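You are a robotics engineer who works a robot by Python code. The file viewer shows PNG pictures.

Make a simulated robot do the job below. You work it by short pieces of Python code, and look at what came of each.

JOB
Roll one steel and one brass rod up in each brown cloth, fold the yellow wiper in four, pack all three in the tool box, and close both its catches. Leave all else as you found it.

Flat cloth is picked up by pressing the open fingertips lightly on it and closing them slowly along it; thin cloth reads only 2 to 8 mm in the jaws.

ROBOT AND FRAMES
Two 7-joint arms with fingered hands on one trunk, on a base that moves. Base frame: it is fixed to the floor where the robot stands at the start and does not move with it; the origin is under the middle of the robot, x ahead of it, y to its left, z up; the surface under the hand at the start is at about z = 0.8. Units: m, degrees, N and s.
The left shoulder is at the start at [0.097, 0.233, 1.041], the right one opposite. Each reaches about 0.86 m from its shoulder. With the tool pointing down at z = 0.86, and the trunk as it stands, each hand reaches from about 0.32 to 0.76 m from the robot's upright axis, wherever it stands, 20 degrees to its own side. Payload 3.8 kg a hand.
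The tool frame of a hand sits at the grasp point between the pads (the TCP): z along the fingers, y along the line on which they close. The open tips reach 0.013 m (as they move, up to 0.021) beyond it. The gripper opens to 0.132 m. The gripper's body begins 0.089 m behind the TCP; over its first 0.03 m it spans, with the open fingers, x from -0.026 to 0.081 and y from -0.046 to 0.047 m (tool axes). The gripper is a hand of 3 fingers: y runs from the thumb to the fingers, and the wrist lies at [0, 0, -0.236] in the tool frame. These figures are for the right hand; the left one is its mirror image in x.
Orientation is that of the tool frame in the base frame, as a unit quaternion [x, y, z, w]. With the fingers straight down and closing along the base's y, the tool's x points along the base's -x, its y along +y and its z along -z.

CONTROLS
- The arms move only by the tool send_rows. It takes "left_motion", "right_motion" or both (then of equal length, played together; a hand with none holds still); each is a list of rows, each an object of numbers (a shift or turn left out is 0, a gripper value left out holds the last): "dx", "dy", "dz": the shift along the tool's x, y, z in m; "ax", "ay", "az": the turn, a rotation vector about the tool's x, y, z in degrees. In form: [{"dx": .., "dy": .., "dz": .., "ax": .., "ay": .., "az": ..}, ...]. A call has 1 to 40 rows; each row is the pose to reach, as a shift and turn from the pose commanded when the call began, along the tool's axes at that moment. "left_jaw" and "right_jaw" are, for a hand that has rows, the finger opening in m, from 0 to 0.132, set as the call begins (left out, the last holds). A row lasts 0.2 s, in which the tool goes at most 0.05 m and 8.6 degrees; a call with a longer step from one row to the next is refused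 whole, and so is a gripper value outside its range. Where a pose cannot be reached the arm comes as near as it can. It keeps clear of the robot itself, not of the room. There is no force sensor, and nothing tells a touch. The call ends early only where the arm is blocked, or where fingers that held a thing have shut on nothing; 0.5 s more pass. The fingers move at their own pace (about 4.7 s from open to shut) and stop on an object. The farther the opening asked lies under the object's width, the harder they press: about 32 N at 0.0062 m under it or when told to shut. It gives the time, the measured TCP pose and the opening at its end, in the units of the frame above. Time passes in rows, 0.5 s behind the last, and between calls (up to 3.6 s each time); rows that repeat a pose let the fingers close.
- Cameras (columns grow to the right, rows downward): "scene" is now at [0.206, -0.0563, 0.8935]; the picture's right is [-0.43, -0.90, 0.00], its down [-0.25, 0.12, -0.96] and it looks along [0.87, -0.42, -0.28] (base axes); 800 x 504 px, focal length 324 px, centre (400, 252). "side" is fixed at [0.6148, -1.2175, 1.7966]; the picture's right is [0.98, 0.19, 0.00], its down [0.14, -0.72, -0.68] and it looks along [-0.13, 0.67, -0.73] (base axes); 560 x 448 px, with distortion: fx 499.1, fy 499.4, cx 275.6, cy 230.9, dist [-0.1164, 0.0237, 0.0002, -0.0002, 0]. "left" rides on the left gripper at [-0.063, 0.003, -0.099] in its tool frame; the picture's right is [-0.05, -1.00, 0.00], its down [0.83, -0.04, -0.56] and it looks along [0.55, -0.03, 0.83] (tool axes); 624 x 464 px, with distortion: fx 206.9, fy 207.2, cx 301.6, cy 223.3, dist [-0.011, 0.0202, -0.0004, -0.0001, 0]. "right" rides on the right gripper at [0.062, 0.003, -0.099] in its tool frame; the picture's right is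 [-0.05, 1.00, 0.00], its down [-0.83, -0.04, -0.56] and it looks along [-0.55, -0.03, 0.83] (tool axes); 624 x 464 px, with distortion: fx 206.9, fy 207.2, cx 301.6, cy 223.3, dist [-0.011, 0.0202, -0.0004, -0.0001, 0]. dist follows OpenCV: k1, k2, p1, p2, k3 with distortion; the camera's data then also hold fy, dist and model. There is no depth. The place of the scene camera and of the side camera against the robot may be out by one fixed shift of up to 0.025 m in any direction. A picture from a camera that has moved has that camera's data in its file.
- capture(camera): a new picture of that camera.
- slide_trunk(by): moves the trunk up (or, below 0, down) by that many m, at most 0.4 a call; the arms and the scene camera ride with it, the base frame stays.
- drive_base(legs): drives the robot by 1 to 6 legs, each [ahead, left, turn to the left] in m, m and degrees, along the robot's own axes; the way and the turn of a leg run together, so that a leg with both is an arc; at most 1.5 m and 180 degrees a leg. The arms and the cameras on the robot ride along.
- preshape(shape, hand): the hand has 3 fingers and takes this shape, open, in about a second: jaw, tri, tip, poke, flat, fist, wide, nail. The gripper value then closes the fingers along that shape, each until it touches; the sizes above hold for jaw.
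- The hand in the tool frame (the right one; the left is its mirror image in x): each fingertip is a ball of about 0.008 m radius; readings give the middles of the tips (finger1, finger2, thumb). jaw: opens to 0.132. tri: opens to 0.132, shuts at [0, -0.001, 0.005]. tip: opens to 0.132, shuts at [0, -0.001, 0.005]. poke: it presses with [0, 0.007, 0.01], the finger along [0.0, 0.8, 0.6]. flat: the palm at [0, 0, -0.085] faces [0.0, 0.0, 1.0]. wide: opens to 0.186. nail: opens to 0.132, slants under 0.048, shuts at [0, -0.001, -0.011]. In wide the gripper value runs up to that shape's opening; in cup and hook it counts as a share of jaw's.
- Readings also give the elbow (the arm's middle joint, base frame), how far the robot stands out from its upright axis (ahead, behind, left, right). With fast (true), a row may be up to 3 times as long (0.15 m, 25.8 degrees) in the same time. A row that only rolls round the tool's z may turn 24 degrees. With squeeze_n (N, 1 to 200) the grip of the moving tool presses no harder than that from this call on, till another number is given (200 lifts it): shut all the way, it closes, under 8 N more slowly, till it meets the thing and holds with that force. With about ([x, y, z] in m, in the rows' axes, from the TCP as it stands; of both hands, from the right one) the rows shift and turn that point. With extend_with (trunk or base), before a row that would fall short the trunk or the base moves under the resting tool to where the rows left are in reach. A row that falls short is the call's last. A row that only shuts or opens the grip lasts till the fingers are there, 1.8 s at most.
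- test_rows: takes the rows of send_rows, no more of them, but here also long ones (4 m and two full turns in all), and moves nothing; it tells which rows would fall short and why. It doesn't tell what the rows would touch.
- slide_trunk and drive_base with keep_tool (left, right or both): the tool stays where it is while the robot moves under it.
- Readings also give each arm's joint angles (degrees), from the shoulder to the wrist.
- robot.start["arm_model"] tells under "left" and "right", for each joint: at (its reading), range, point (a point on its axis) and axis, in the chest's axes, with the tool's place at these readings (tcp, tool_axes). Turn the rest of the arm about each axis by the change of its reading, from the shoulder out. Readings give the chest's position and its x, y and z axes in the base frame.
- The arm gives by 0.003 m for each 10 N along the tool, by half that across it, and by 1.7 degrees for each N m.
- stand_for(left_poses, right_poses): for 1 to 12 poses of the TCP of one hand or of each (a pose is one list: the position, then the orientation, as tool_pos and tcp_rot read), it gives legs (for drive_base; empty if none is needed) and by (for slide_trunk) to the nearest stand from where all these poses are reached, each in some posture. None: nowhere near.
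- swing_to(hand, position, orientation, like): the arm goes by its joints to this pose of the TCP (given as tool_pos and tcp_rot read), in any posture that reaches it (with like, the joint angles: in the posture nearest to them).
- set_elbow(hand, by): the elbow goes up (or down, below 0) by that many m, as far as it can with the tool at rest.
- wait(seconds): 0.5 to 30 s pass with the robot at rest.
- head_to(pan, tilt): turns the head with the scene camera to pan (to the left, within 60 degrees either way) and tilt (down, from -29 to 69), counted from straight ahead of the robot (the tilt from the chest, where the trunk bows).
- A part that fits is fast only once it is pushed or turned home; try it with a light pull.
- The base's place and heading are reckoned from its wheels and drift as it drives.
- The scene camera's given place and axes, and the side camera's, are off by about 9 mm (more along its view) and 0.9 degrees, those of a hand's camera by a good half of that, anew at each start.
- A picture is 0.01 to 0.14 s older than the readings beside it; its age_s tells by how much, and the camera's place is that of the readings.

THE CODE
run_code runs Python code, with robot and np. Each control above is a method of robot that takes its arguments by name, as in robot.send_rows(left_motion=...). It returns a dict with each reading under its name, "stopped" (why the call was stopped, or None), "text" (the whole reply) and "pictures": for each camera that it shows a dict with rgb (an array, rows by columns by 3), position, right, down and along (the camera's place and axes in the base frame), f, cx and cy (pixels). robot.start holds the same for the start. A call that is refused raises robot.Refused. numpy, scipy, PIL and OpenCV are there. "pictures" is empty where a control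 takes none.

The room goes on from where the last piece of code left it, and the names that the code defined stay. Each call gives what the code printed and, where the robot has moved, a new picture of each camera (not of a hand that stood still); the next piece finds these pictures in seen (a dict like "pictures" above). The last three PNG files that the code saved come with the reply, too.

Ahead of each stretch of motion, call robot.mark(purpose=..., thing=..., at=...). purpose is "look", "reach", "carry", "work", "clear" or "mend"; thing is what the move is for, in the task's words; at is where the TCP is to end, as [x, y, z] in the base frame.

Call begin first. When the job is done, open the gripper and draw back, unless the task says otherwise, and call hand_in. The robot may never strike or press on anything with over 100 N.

Request:
begin()

```text
The code runs in /workdir/runs/start0.
time_s: 0.0
left_tool_pos: [0.4384, 0.1819, 0.9608]
left_tcp_rot: [-0.002, 1.0, 0.0, -0.001]
left_width: 0.1318
left_shape: jaw
left_fingertips: [[-0.0123, 0.0741, 0.0048], [0.0122, 0.0744, 0.005], [-0.0005, -0.0755, 0.0046]]
left_joint angles: [131.4, 77.4, -73.2, 116.0, -66.2, 97.4, -19.7]
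left_elbow: [0.313, 0.4491, 1.147]
right_tool_pos: [0.4106, -0.1493, 0.9761]
right_tcp_rot: [-0.002, 1.0, -0.001, 0.0]
right_width: 0.1318
right_shape: jaw
right_fingertips: [[0.0122, 0.0733, 0.0053], [-0.0114, 0.0743, 0.0044], [0.0004, -0.0748, 0.0039]]
right_joint angles: [136.5, 74.0, -73.9, 118.9, 117.7, -96.6, -12.7]
right_elbow: [0.3221, -0.4309, 1.1649]
trunk travel left (down, up): [-0.332, 0.15]
robot x, y, heading: [0.0006, -0.0024, 0.0]
stands out: [0.52, 0.28, 0.51, 0.49]
chest position: [0.05, -0.0003, 1.0312]
chest axes: [[0.8618, 0.0, -0.5073], [0.0, 1.0, 0.0], [0.5073, 0.0, 0.8618]]
head pan, tilt: [-25.7, 16.2]
at 0 s; pictures: scene, right, left, side
```

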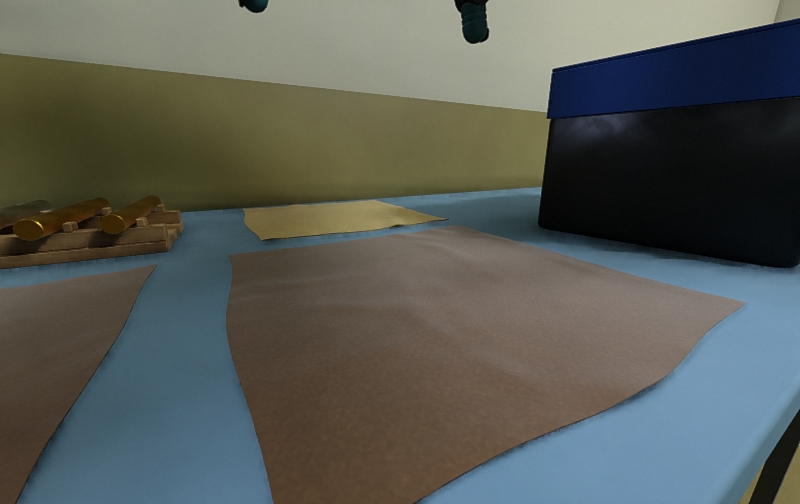

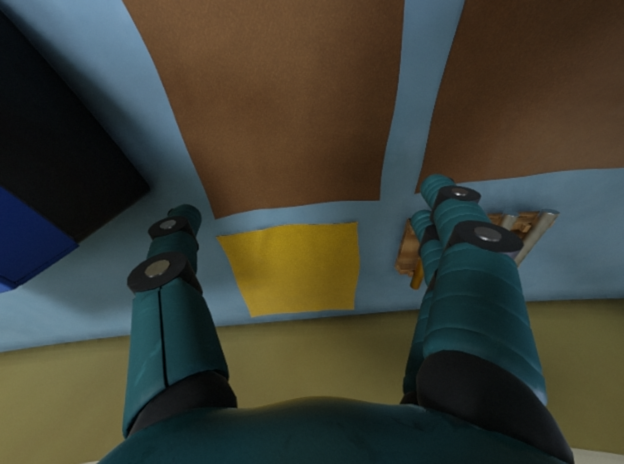

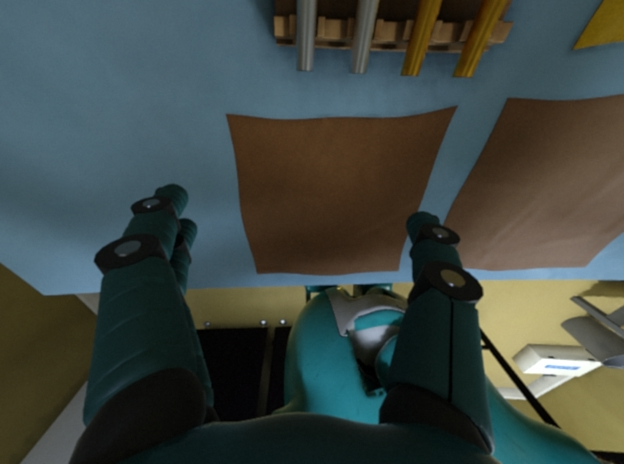

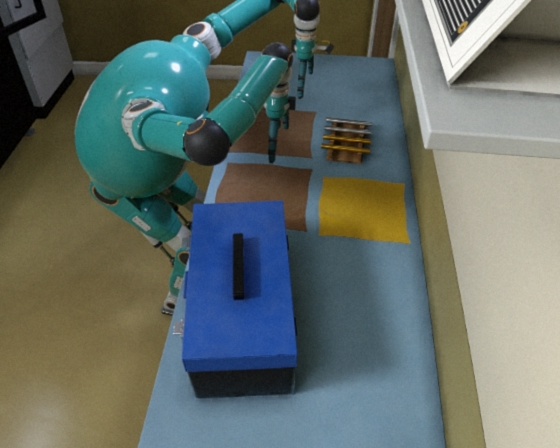

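```python
import numpy as np, cv2
from PIL import Image
s=robot.start
print(s.keys())
for k,p in s['pictures'].items():
    print(k,{a:(b if a!='rgb' else b.shape) for a,b in p.items()})
print(s['arm_model'])
def save(name,rgb,scale=2,crop=None):
    im=Image.fromarray(np.asarray(rgb).astype(np.uint8))
    if crop: im=im.crop(crop)
    im=im.resize((int(im.width*scale),int(im.height*scale)),Image.LANCZOS); im.save(name)
save('side.png',s['pictures']['side']['rgb'],4,(140,80,460,420))
save('scene.png',s['pictures']['scene']['rgb'],2)
```

```text
dict_keys(['stopped', 'text', 'time_s', 'left_tool_pos', 'left_tcp_rot', 'left_width', 'left_shape', 'left_fingertips', 'left_joint angles', 'left_elbow', 'right_tool_pos', 'right_tcp_rot', 'right_width', 'right_shape', 'right_fingertips', 'right_joint angles', 'right_elbow', 'trunk travel left (down, up)', 'robot x, y, heading', 'stands out', 'chest position', 'chest axes', 'head pan, tilt', 'pictures', 'arm_model'])
scene {'position': array([ 0.206 , -0.0563,  0.8935]), 'right': array([-0.434 , -0.9009,  0.    ]), 'down': array([-0.2514,  0.1211, -0.9603]), 'along': array([ 0.8651, -0.4168, -0.2791]), 'f': 324.1, 'cx': 400.0, 'cy': 252.0, 'age_s': 0.051, 'rgb': (504, 800, 3)}
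right {'position': array([ 0.3478, -0.1464,  1.076 ]), 'right': array([ 0.048 ,  0.9989, -0.0019]), 'down': array([ 0.8304, -0.0388,  0.5559]), 'along': array([ 0.5552, -0.0282, -0.8313]), 'f': 206.9, 'cx': 301.6, 'cy': 223.3, 'fy': 207.2, 'dist': array([-0.011 ,  0.0202, -0.0004, -0.0001,  0.    ]), 'model': 'radial', 'age_s': 0.044, 'rgb': (464, 624, 3)}
left {'position': array([0.5016, 0.186 , 1.0589]), 'right': array([ 5.520e-02, -9.985e-01,  9.000e-04]), 'down': array([-0.8296, -0.0454,  0.5565]), 'along': array([-0.5557, -0.0315, -0.8308]), 'f': 206.9, 'cx': 301.6, 'cy': 223.3, 'fy': 207.2, 'dist': array([-0.011 ,  0.0202, -0.0004, -0.0001,  0.    ]), 'model': 'radial', 'age_s': 0.037, 'rgb': (464, 624, 3)}
side {'position': array([ 0.6148, -1.2175,  1.7966]), 'right': array([0.9825, 0.1861, 0.    ]), 'down': array([ 0.1367, -0.722 , -0.6783]), 'along': array([-0.1262,  0.6664, -0.7348]), 'f': 499.1, 'cx': 275.6, 'cy': 230.9, 'fy': 499.4, 'dist': array([-0.1164,  0.0237,  0.0002, -0.0002,  0.    ]), 'model': 'radial', 'age_s': 0.035, 'rgb': (448, 560, 3)}
{'left': {'at': [131.4, 77.43, -73.25, 115.97, -66.16, 97.4, -19.72], 'range': [[-66.0, 170.0], [-23.0, 147.0], [-147.0, 147.0], [2.0, 144.0], [-164.0, 164.0], [-115.0, 115.0], [-172.0, 172.0]], 'point': [[0.02, 0.1739, 0.0], [0.0353, 0.2329, 0.0324], [0.0713, 0.3037, 0.0875], [0.1681, 0.4489, 0.2337], [0.2052, 0.3707, 0.2833], [0.251, 0.1821, 0.3404], [0.2788, 0.182, 0.2929]], 'axis': [[0.0, -0.9553, -0.2955], [-0.6613, -0.2217, 0.7166], [-0.3723, -0.7324, -0.5701], [0.8209, 0.0267, -0.5704], [-0.2262, 0.9324, -0.2819], [0.8114, 0.3404, 0.475], [-0.5052, 0.0001, 0.863]], 'slides': [False, False, False, False, False, False, False], 'tcp': [0.3704, 0.182, 0.1364], 'tool_axes': [[-0.863, -0.0032, -0.5052], [-0.0027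, 1.0, -0.0017], [0.5052, -0.0001, -0.863]]}, 'right': {'at': [136.47, 73.96, -73.92, 118.91, 117.69, -96.65, -12.68], 'range': [[-66.0, 170.0], [-23.0, 147.0], [-147.0, 147.0], [2.0, 144.0], [-164.0, 164.0], [-115.0, 115.0], [-172.0, 172.0]], 'point': [[0.02, -0.1739, 0.0], [0.0341, -0.2325, 0.0336], [0.0706, -0.2985, 0.0942], [0.1662, -0.4307, 0.2529], [0.193, -0.3455, 0.2973], [0.2186, -0.1492, 0.3393], [0.2465, -0.1492, 0.2919]], 'axis': [[0.0, -0.9553, 0.2955], [0.725, -0.2035, -0.658], [0.3774, -0.6818, 0.6267], [-0.8562, 0.001, 0.5167], [0.1264, 0.97, 0.2076], [0.8414, -0.2157, 0.4954], [0.5072, -0.001, -0.8618]], 'slides': [False, False, False, False, False, False, False], 'tcp': [0.3385, -0.1494, 0.1356], 'tool_axes': [[-0.8618, -0.0039, -0.5072], [-0.0028, 1.0, -0.0028], [0.5072, -0.001, -0.8618]]}}
at 0 s; pictures: side.png, scene.png
```

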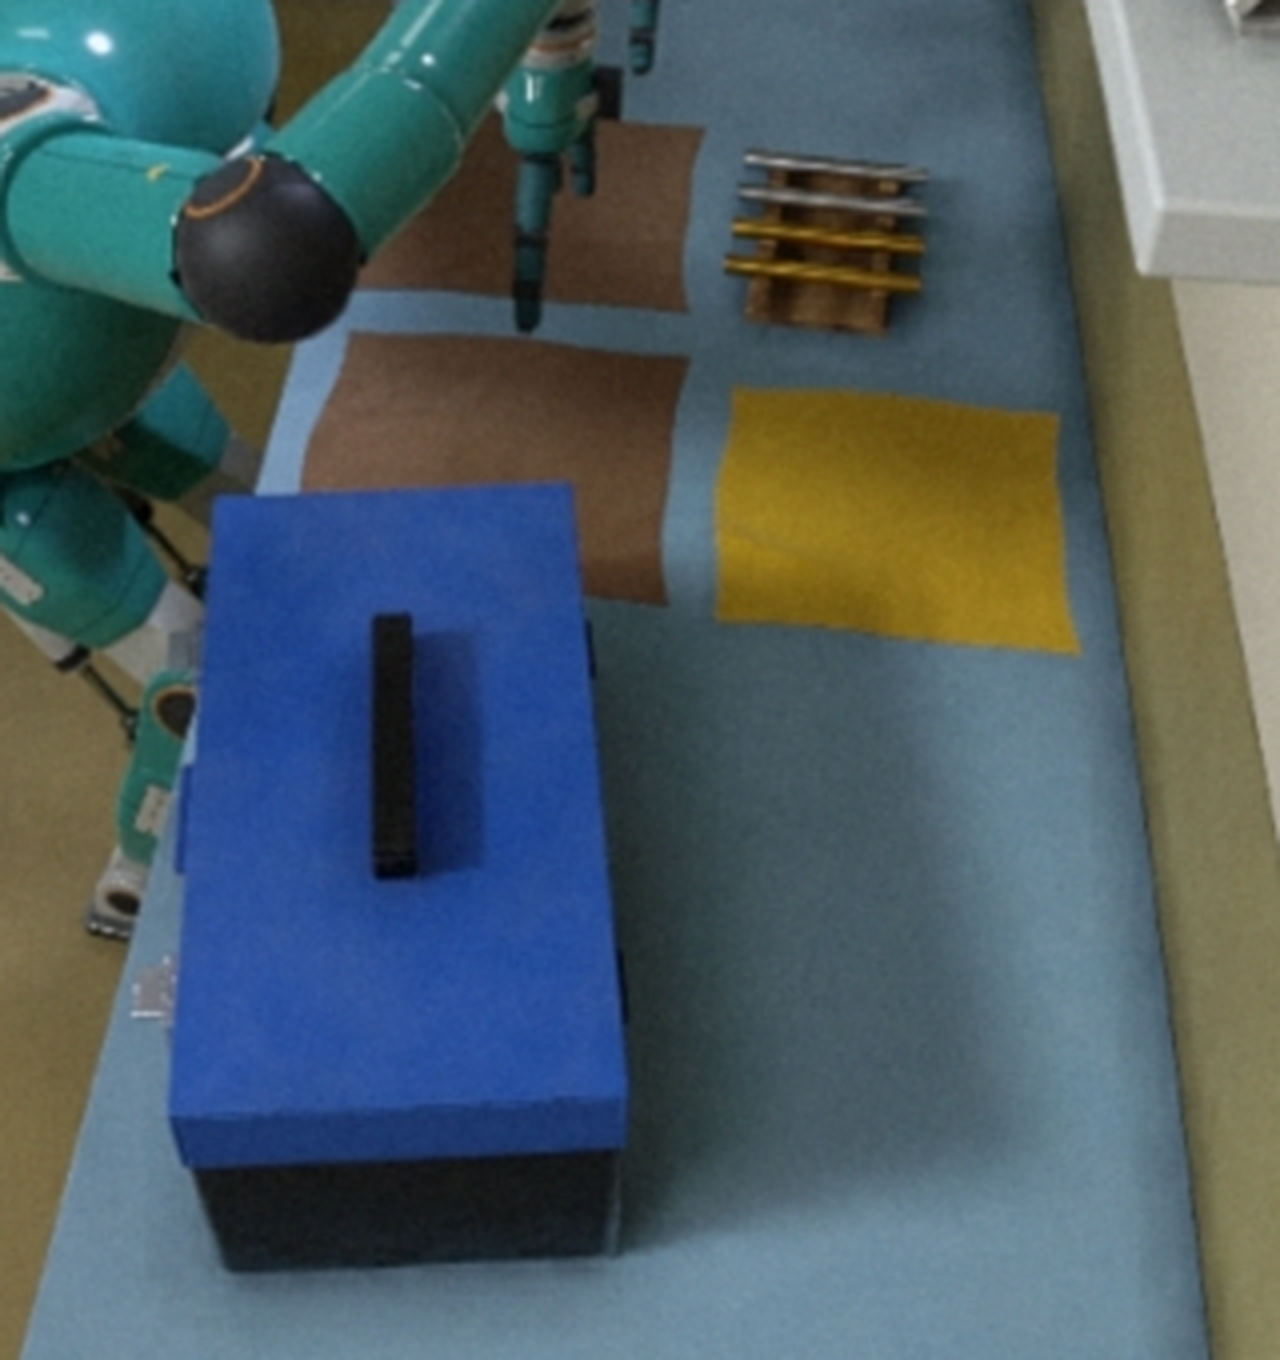

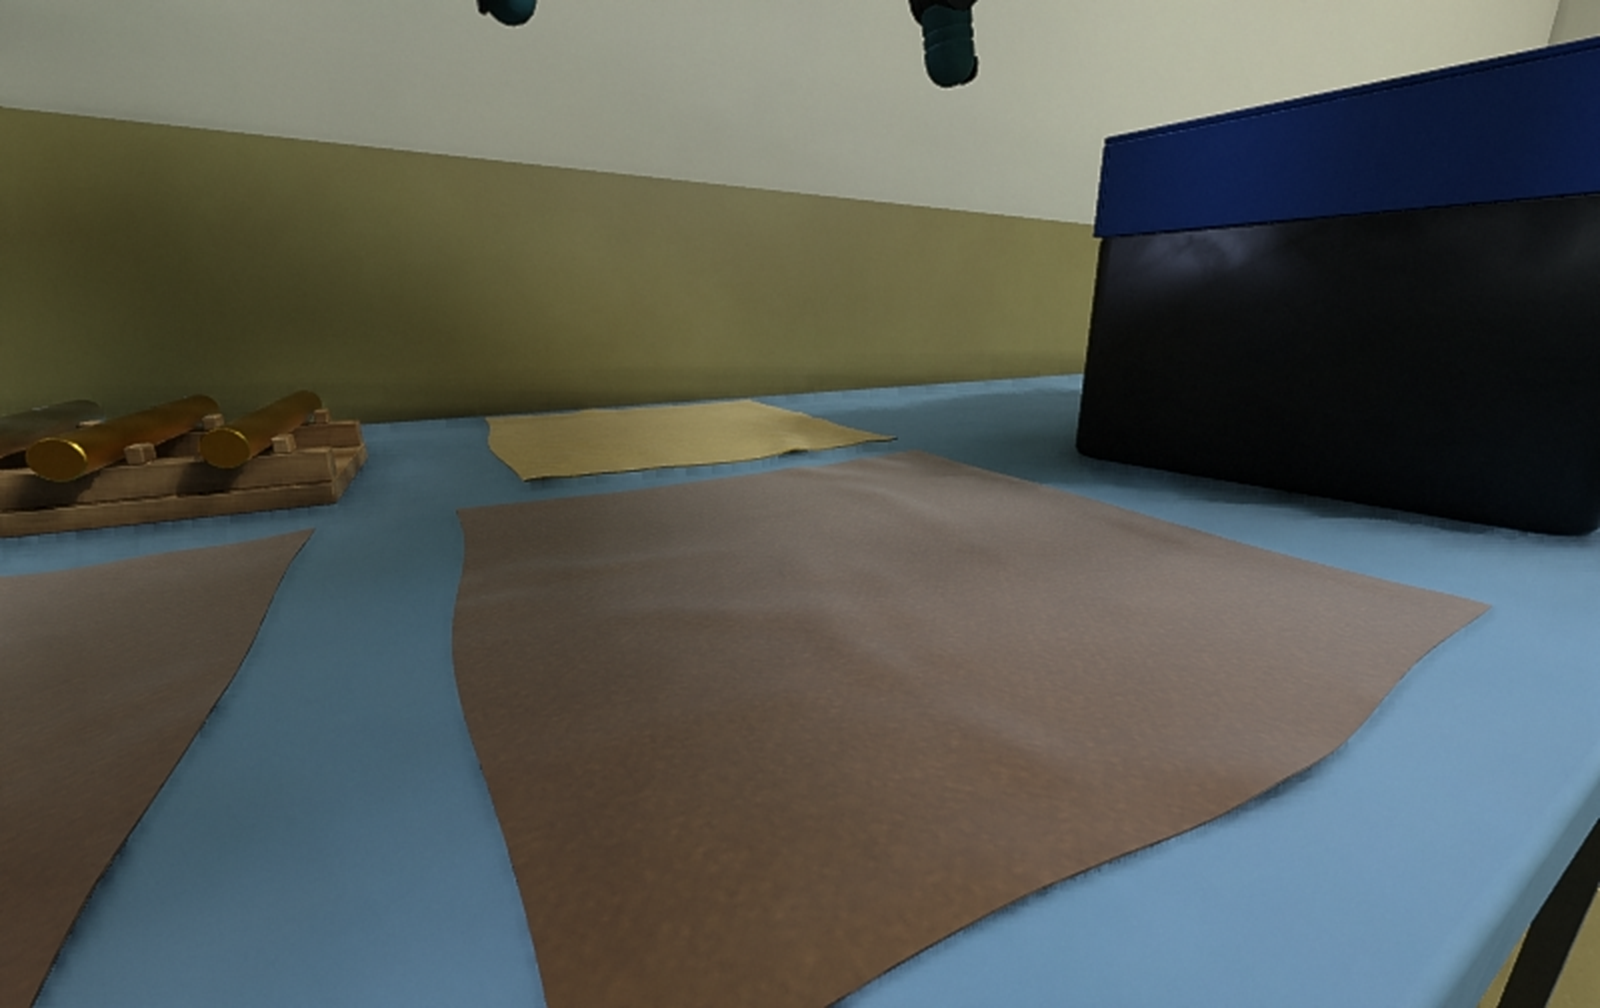

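```python
from scipy.spatial.transform import Rotation as Rot, Slerp
from PIL import ImageDraw
np.set_printoptions(precision=4,suppress=True,linewidth=160)
def Kof(p):
    return np.array([[p['f'],0,p['cx']],[0,p.get('fy',p['f']),p['cy']],[0,0,1.]]), np.array(p.get('dist',np.zeros(5)),float)
def ray(p,u,v):
    K,d=Kof(p)
    xy=cv2.undistortPointsIter(np.array([[[u,v]]],float),K,d,None,None,(cv2.TERM_CRITERIA_COUNT|cv2.TERM_CRITERIA_EPS,100,1e-9))[0,0]
    r=xy[0]*np.array(p['right'])+xy[1]*np.array(p['down'])+np.array(p['along'])
    return np.array(p['position'],float), r/np.linalg.norm(r)
def onz(p,u,v,z=0.8):
    o,r=ray(p,u,v); return o+r*(z-o[2])/r[2]
def proj(p,X):
    X=np.atleast_2d(X)-np.array(p['position'])
    c=np.stack([X@np.array(p['right']),X@np.array(p['down']),X@np.array(p['along'])],1)
    K,d=Kof(p)
    return cv2.projectPoints(c,np.zeros(3),np.zeros(3),K,d)[0][:,0]
def tri(*obs):
    A=np.zeros((3,3));b=np.zeros(3);rs=[]
    for p,u,v in obs:
        o,r=ray(p,u,v);M=np.eye(3)-np.outer(r,r);A+=M;b+=M@o;rs.append((o,M))
    X=np.linalg.solve(A,b)
    return X,[round(float(np.linalg.norm(M@(X-o))),4) for o,M in rs]
def zoom(name,p,crop,scale=4,step=10,gamma=1.0,pts=None):
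    rgb=np.asarray(p['rgb']).astype(np.float32)
    if gamma!=1: rgb=255*(rgb/255)**gamma
    im=Image.fromarray(rgb.astype(np.uint8)).crop(crop)
    im=im.resize((int(im.width*scale),int(im.height*scale)),Image.BICUBIC)
    d=ImageDraw.Draw(im)
    for u in range((crop[0]//step+1)*step,crop[2],step):
        x=(u-crop[0]+.5)*scale; d.line([x,0,x,6],fill=(255,0,0)); 
        if u%(2*step)==0: d.text((x-8,7),str(u),fill=(255,255,0))
    for v in range((crop[1]//step+1)*step,crop[3],step):
        y=(v-crop[1]+.5)*scale; d.line([0,y,6,y],fill=(255,0,0)); 
        if v%(2*step)==0: d.text((8,y-5),str(v),fill=(255,255,0))
    if pts is not None:
        for u,v in proj(p,np.array(pts)):
            x=(u-crop[0]+.5)*scale;y=(v-crop[1]+.5)*scale
            d.ellipse([x-3,y-3,x+3,y+3],outline=(255,0,255))
    im.save(name)
def ortho(name,p,xr,yr,z=0.8,res=0.0005,gamma=1.0,grid=0.05,ret=False):
    # top view: up = +x, left = +y
    xs=np.arange(xr[1],xr[0],-res);ys=np.arange(yr[1],yr[0],-res)
    XX,YY=np.meshgrid(xs,ys,indexing='ij')
    P=np.stack([XX.ravel(),YY.ravel(),np.full(XX.size,z)],1)
    X=P-np.array(p['position'])
    c=np.stack([X@np.array(p['right']),X@np.array(p['down']),X@np.array(p['along'])],1)
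    K,d=Kof(p)
    ok=c[:,2]>0.01
    x=c[:,0]/np.maximum(c[:,2],.01);y=c[:,1]/np.maximum(c[:,2],.01);r2=x*x+y*y
    f=1+d[0]*r2+d[1]*r2**2+d[4]*r2**3
    xd=x*f+2*d[2]*x*y+d[3]*(r2+2*x*x);yd=y*f+d[2]*(r2+2*y*y)+2*d[3]*x*y
    u=np.where(ok,K[0,0]*xd+K[0,2],-10).reshape(XX.shape).astype(np.float32);v=np.where(ok,K[1,1]*yd+K[1,2],-10).reshape(XX.shape).astype(np.float32)
    im=cv2.remap(np.asarray(p['rgb']).astype(np.uint8),u,v,cv2.INTER_CUBIC)
    if gamma!=1: im=(255*(im/255.)**gamma).astype(np.uint8)
    if ret: return im,xs,ys
    im=Image.fromarray(im);dr=ImageDraw.Draw(im,'RGBA')
    for gx in np.arange(np.ceil(xr[0]/grid)*grid,xr[1],grid):
        yy=(xr[1]-gx)/res; dr.line([0,yy,im.width,yy],fill=(255,255,255,70)); dr.text((2,yy-11),'x%.2f'%gx,fill=(255,255,0))
    for gy in np.arange(np.ceil(yr[0]/grid)*grid,yr[1],grid):
        xx=(yr[1]-gy)/res; dr.line([xx,0,xx,im.height],fill=(255,255,255,70)); dr.text((xx+2,2),'y%.2f'%gy,fill=(255,255,0))
    im.save(name)
P0=s['pictures']
ortho('a.png',P0['left'],(0.15,0.85),(-0.45,0.45),res=0.0008,gamma=.7)
ortho('b.png',P0['right'],(0.15,0.85),(-0.65,0.3),res=0.0008,gamma=.7)
ortho('c.png',P0['side'],(0.1,0.9),(-0.9,0.4),res=0.001,gamma=.8)
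```

```text
at 0 s; pictures: a.png, b.png, c.png
```

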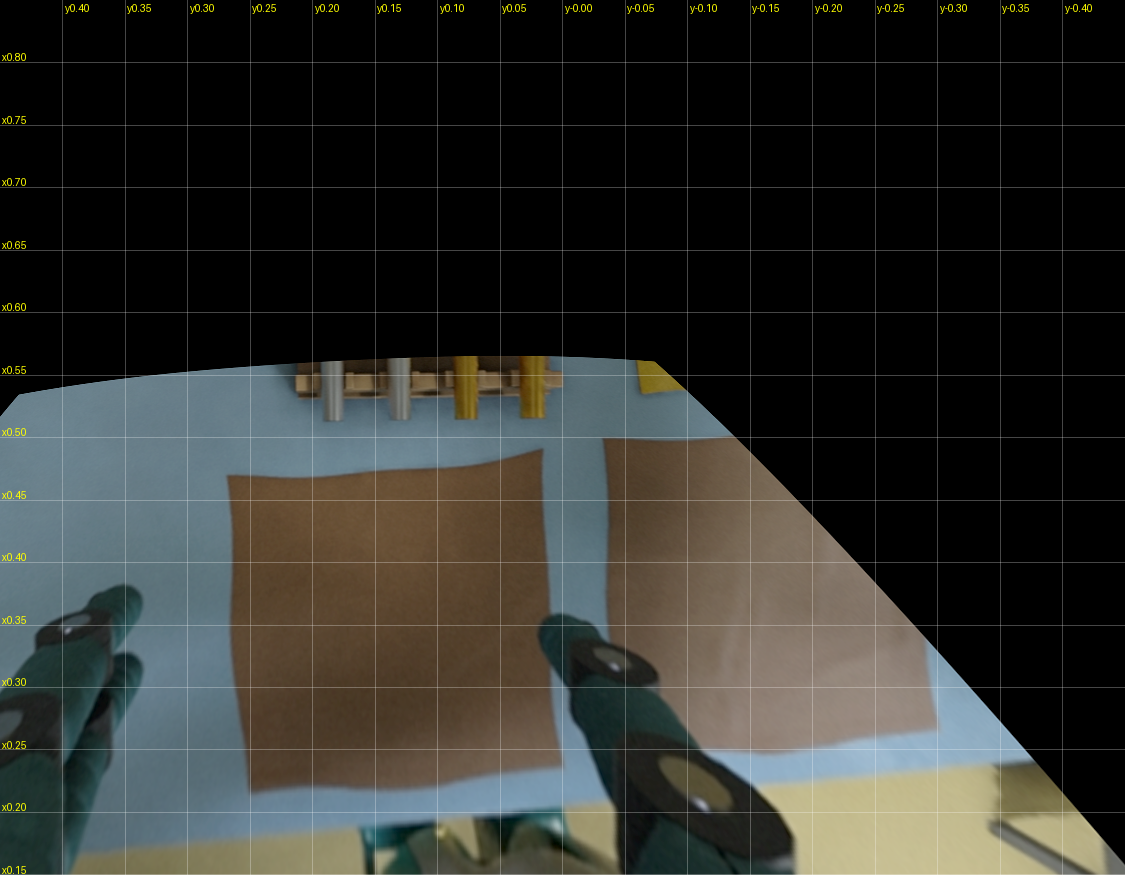

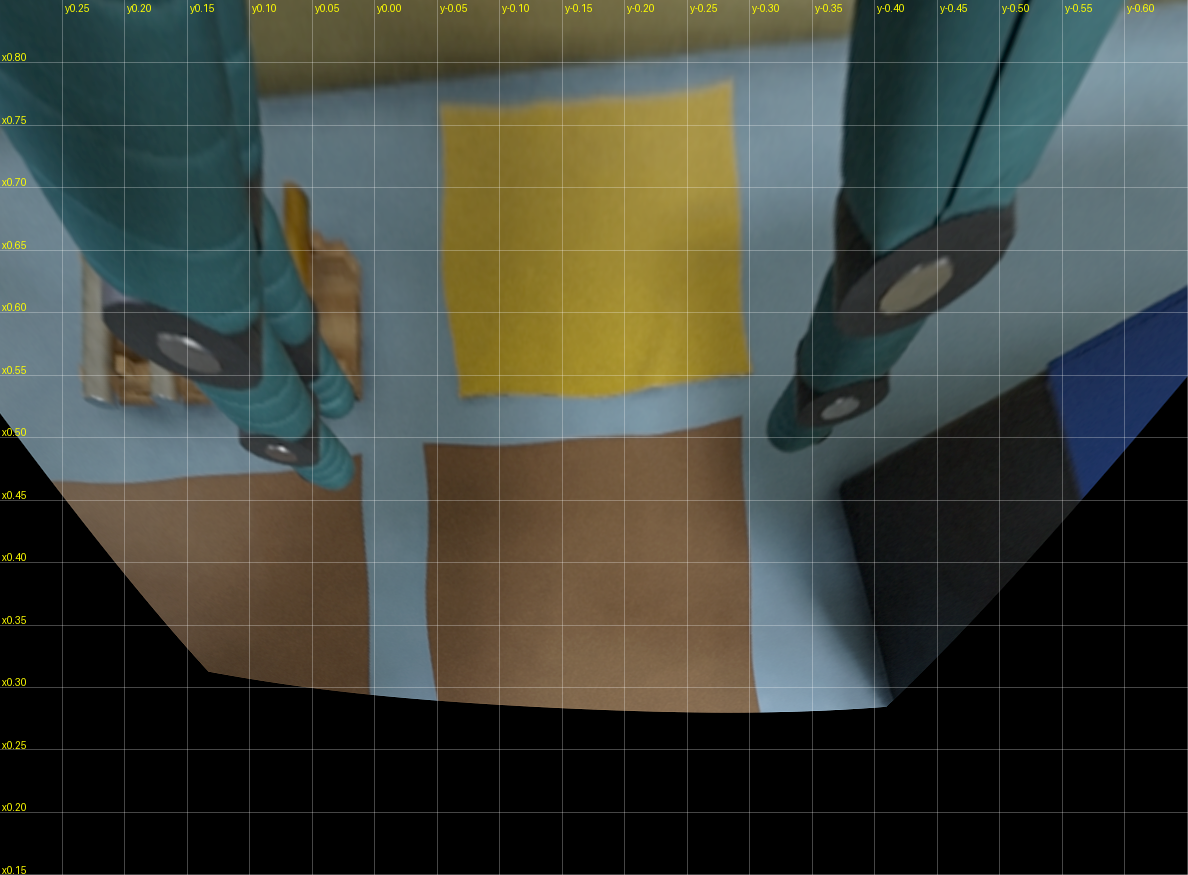

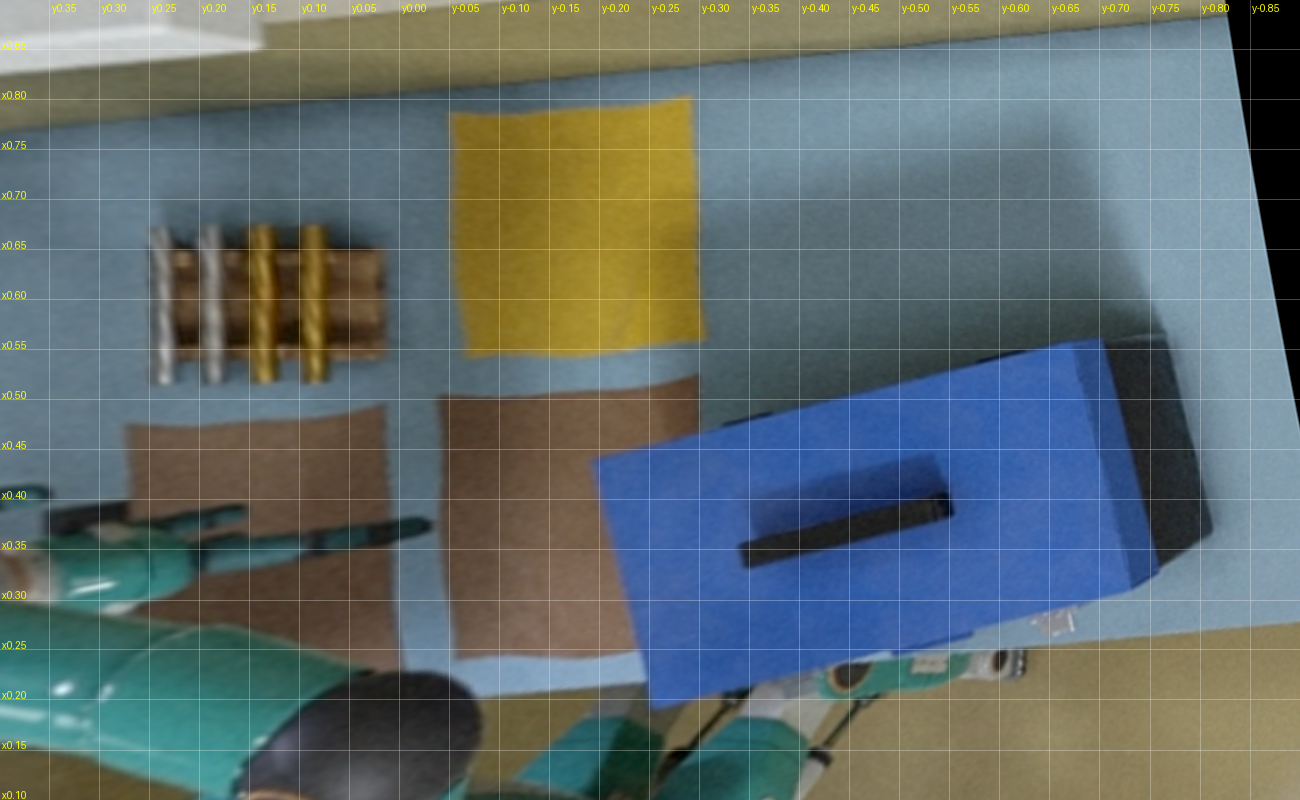

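```python
zoom('a.png',P0['left'],(260,0,520,130),5,gamma=.7)
zoom('b.png',P0['scene'],(0,170,260,300),5,gamma=.6)
zoom('c.png',P0['side'],(310,105,390,175),14,step=5,gamma=.8)
```

```text
at 0 s; pictures: a.png, b.png, c.png
```

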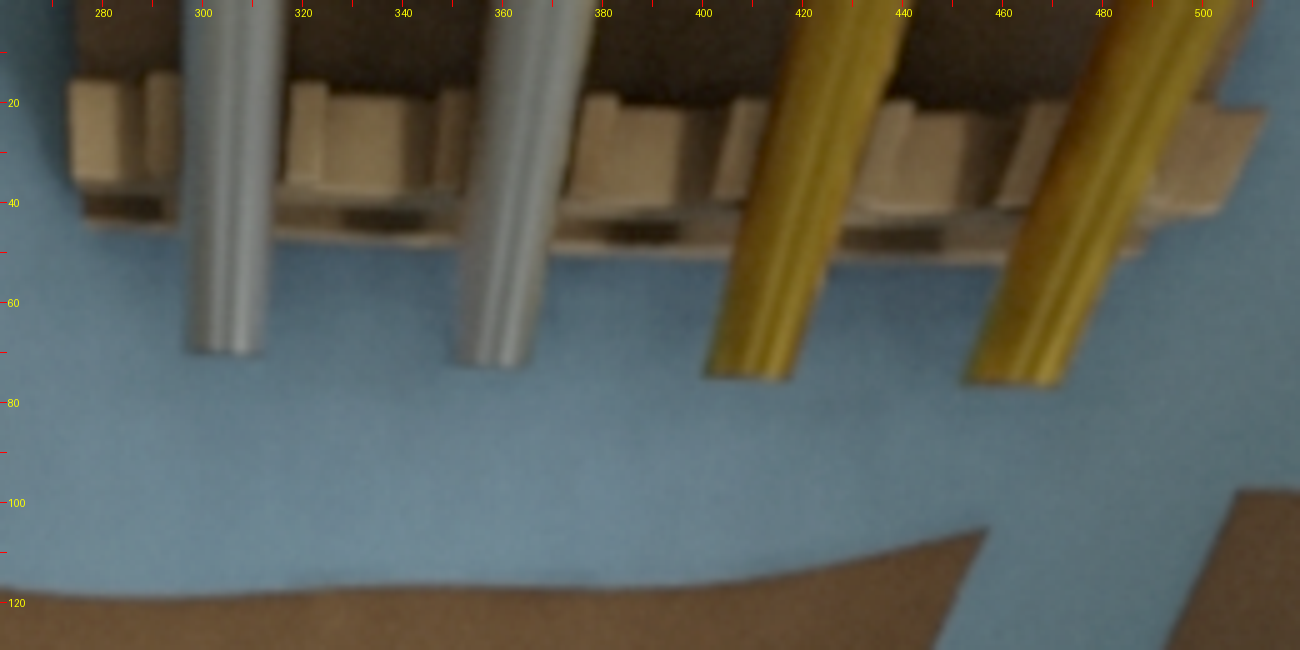

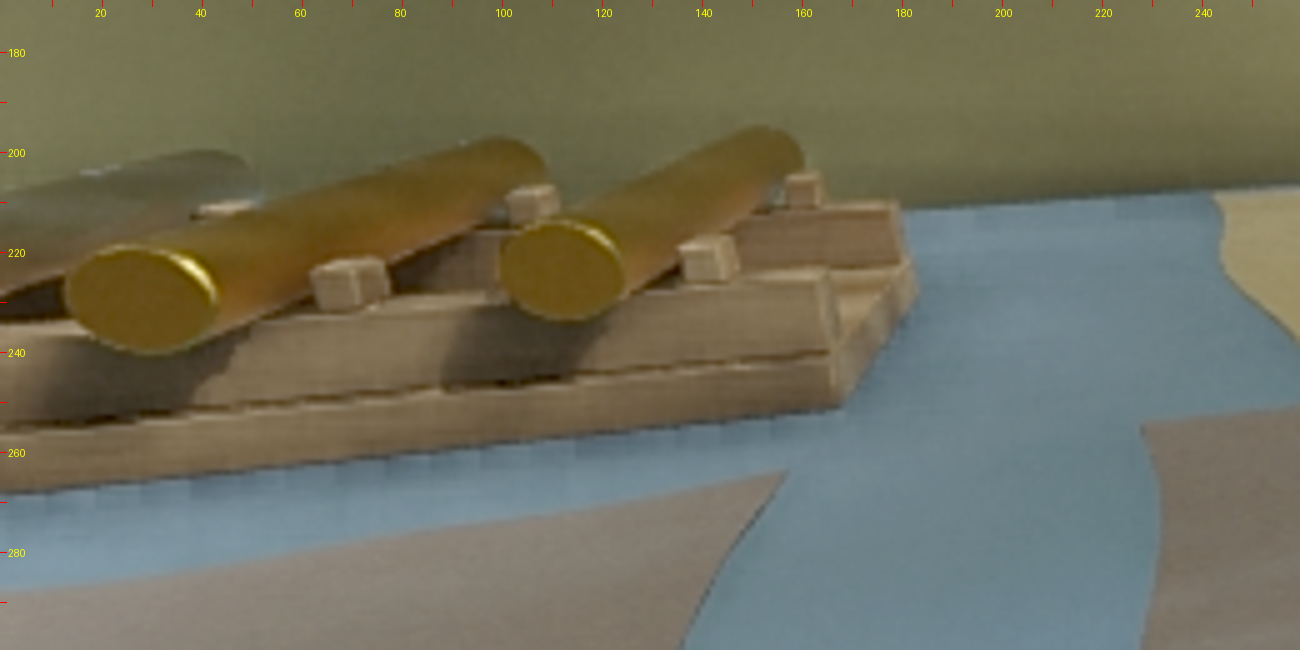

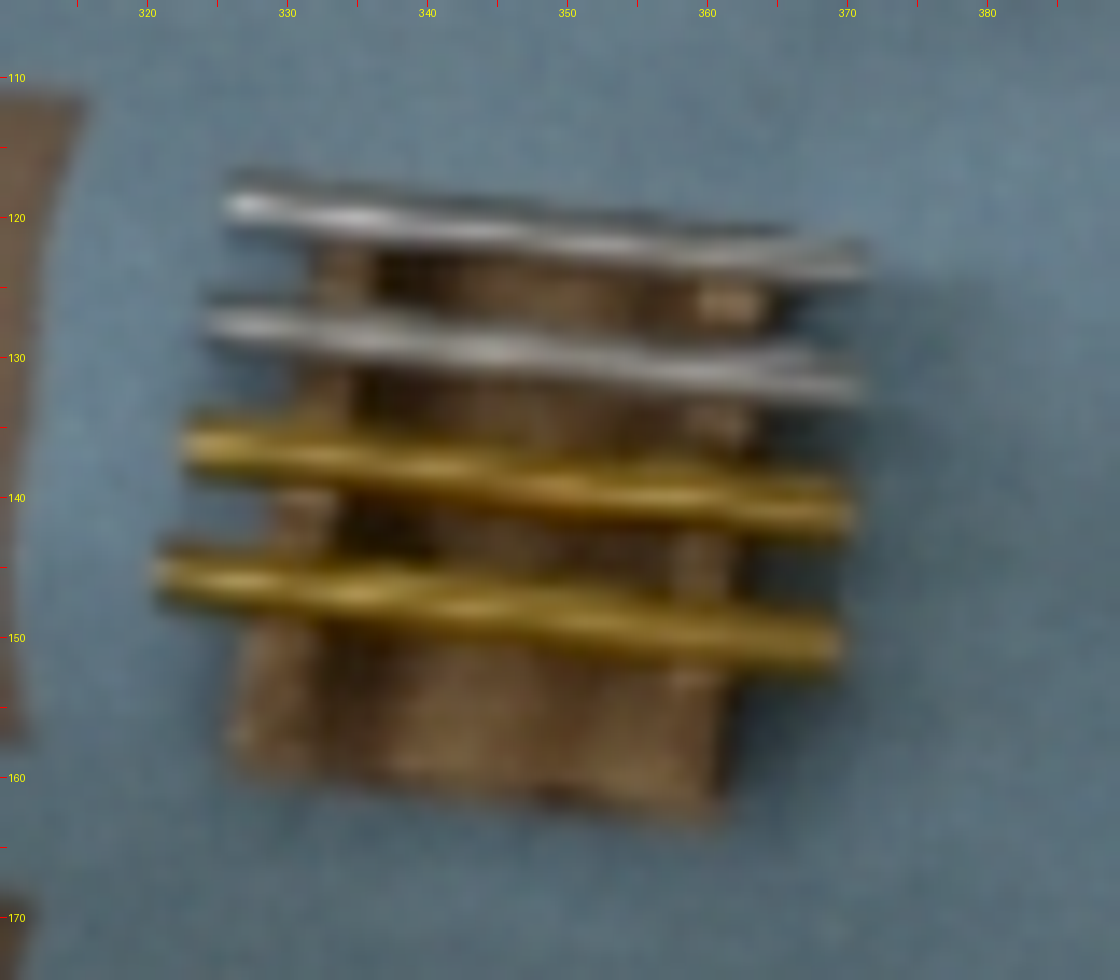

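```python
obs={'A':{'left':(457,105),'right':(416,192),'scene':(156.5,264),'side':(312,157.5)},
'B':{'left':(507,97.5),'right':(379,199),'scene':(228,255),'side':(312,169)},
'C':{'right':(216,219),'scene':(458,225),'side':(306.5,231)},
'D':{'left':(574,49),'right':(357,222),'scene':(262,240),'side':(323.5,177)},
'E':{'right':(218,237),'scene':(448,219),'side':(319,235)},
'F':{'right':(354,309),'scene':(243,209),'side':(404.5,183.5)},
'G':{'right':(252,317),'scene':(375,200),'side':(409.5,243)},
'H':{'left':(227,114),'side':(316,111.5)},
'I':{'left':(587,265),'scene':(745,303)}}
def montage(name,items,h=10,sc=9,cols=7,gamma=.7):
    n=len(items);rows=(n+cols-1)//cols;W=(2*h+1)*sc
    M=Image.new('RGB',(cols*(W+4),rows*(W+4)))
    for i,(lab,p,(u,v)) in enumerate(items):
        u0,v0=int(round(u)),int(round(v))
        im=Image.fromarray((255*(np.asarray(p['rgb'])/255.)**gamma).astype(np.uint8)).crop((u0-h,v0-h,u0+h+1,v0+h+1)).resize((W,W),Image.BICUBIC)
        d=ImageDraw.Draw(im);x=(u-u0+h+.5)*sc;y=(v-v0+h+.5)*sc
        d.ellipse([x-2,y-2,x+2,y+2],fill=(255,0,0));d.text((2,2),lab,fill=(255,255,255))
        M.paste(im,((i%cols)*(W+4),(i//cols)*(W+4)))
    M.save(name)
montage('a.png',[(k+' '+c,P0[c],uv) for k,o in obs.items() for c,uv in o.items()])
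```

```text
at 0 s; pictures: a.png
```

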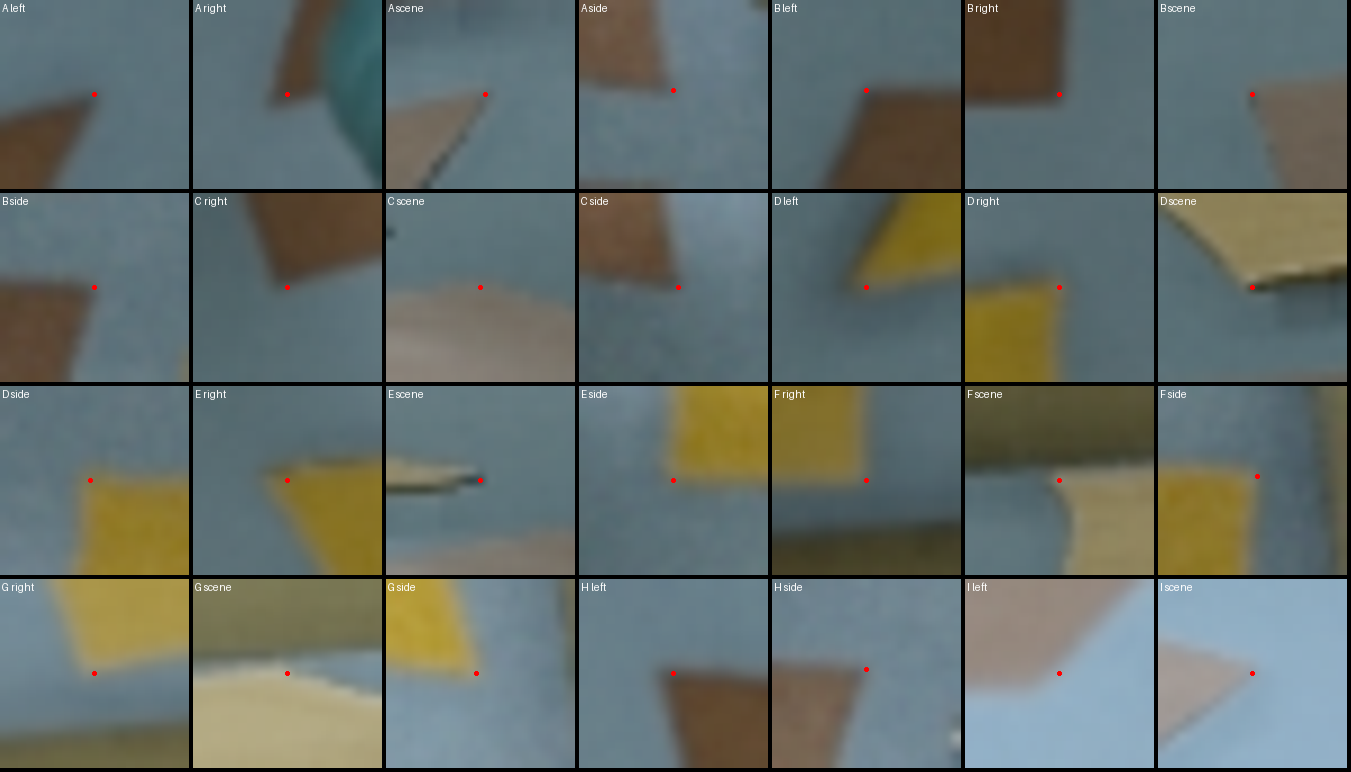

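```python
from scipy.optimize import least_squares
obs={'A':{'left':(457.5,105.2),'right':(413.8,193.4),'scene':(157,263.5),'side':(311.7,157.5)},
'B':{'left':(506.9,97.4),'right':(379.3,200),'scene':(227.5,254.7),'side':(312.3,168.7)},
'C':{'right':(214.7,219.3),'scene':(458.5,224.5),'side':(306.3,231.2)},
'D':{'left':(571.5,49.8),'right':(357.3,221),'scene':(261.5,239.5),'side':(323,176.2)},
'E':{'right':(215.2,235.8),'scene':(448.5,218.5),'side':(318.2,235.2)},
'F':{'right':(353.6,309.3),'scene':(241.5,207.8),'side':(404.2,183)},
'G':{'right':(251,317),'scene':(375,198.7),'side':(409.8,243.3)},
'H':{'left':(225,113.3),'side':(315.8,111.2)},
'I':{'left':(585,266.5),'scene':(745.7,302.3)}}
rodobs={'b2n':{'left':(462,76.5),'scene':(111.5,223.5),'side':(320.7,145.3)},
'b1n':{'left':(408.8,75.2),'scene':(27.8,229.3),'side':(322.4,136.1)},
's2n':{'left':(357.5,73),'side':(324,127)},
's1n':{'left':(304.2,70.4),'side':(325.6,118.7)},
'b2f':{'scene':(151.5,201.5),'side':(369.6,150.7)},
'b1f':{'scene':(98.5,204),'side':(370.5,141.3)}}
def adj(p,v):
    R=Rot.from_rotvec(v[3:]).as_matrix();q=dict(p)
    q['position']=np.array(p['position'])+v[:3]
    for k in('right','down','along'): q[k]=R@np.array(p[k])
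    return q
cams=['left','right','scene','side'];allo={**obs,**rodobs};names=list(allo)
X0=np.array([tri(*[(P0[c],*uv) for c,uv in allo[n].items()])[0] for n in names])
def res(x):
    r=[];cs={c:adj(P0[c],x[6*i:6*i+6]) for i,c in enumerate(cams)}
    X=x[25:].reshape(-1,3)
    for n,Xi in zip(names,X):
        for c,uv in allo[n].items(): r+=list((proj(cs[c],Xi)[0]-uv)/0.6)
        if n in obs: r.append((Xi[2]-x[24])/0.001)
    for i,c in enumerate(cams):
        sp,sr=((0.004,0.006) if i<2 else (0.012,0.010))
        r+=list(x[6*i:6*i+3]/sp)+list(x[6*i+3:6*i+6]/sr)
    return np.array(r)
sol=least_squares(res,np.r_[np.zeros(24),0.8,X0.ravel()])
x=sol.x;print('cost',sol.cost,'z',x[24])
for i,c in enumerate(cams): print(c,x[6*i:6*i+3],np.degrees(x[6*i+3:6*i+6]))
for n,Xi in zip(names,x[25:].reshape(-1,3)): print(n,Xi)
C0={c:adj(P0[c],x[6*i:6*i+6]) for i,c in enumerate(cams)}
ADJ0={c:x[6*i:6*i+6].copy() for i,c in enumerate(cams)}
zoom('a.png',P0['side'],(160,190,320,410),6,gamma=.7)
zoom('b.png',P0['scene'],(500,0,800,300),4,gamma=.45)
```

```text
cost 8.31306069173788 z 0.795466066563338
left [0.0017 0.0016 0.0016] [-0.3006  0.1791  0.0522]
right [ 0.     -0.0023  0.0009] [ 0.0189 -0.2392 -0.2107]
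scene [-0.0174 -0.0014 -0.0145] [0.0795 0.4315 0.1915]
side [ 0.0016  0.0073 -0.0079] [-0.1608  0.227   0.1505]
A [0.4923 0.0113 0.7959]
B [ 0.5008 -0.0382  0.7947]
C [ 0.5221 -0.2995  0.7951]
D [ 0.5369 -0.0685  0.7964]
E [ 0.5558 -0.3076  0.7957]
F [ 0.7807 -0.0519  0.7954]
G [ 0.7987 -0.2931  0.7955]
H [0.4706 0.2714 0.7954]
I [ 0.2592 -0.3206  0.7951]
b2n [0.5157 0.0397 0.8268]
b1n [0.5148 0.0879 0.8265]
s2n [0.514  0.1359 0.8284]
s1n [0.5133 0.1844 0.8278]
b2f [0.6677 0.043  0.8254]
b1f [0.6678 0.0923 0.8253]
at 0 s; pictures: a.png, b.png
```

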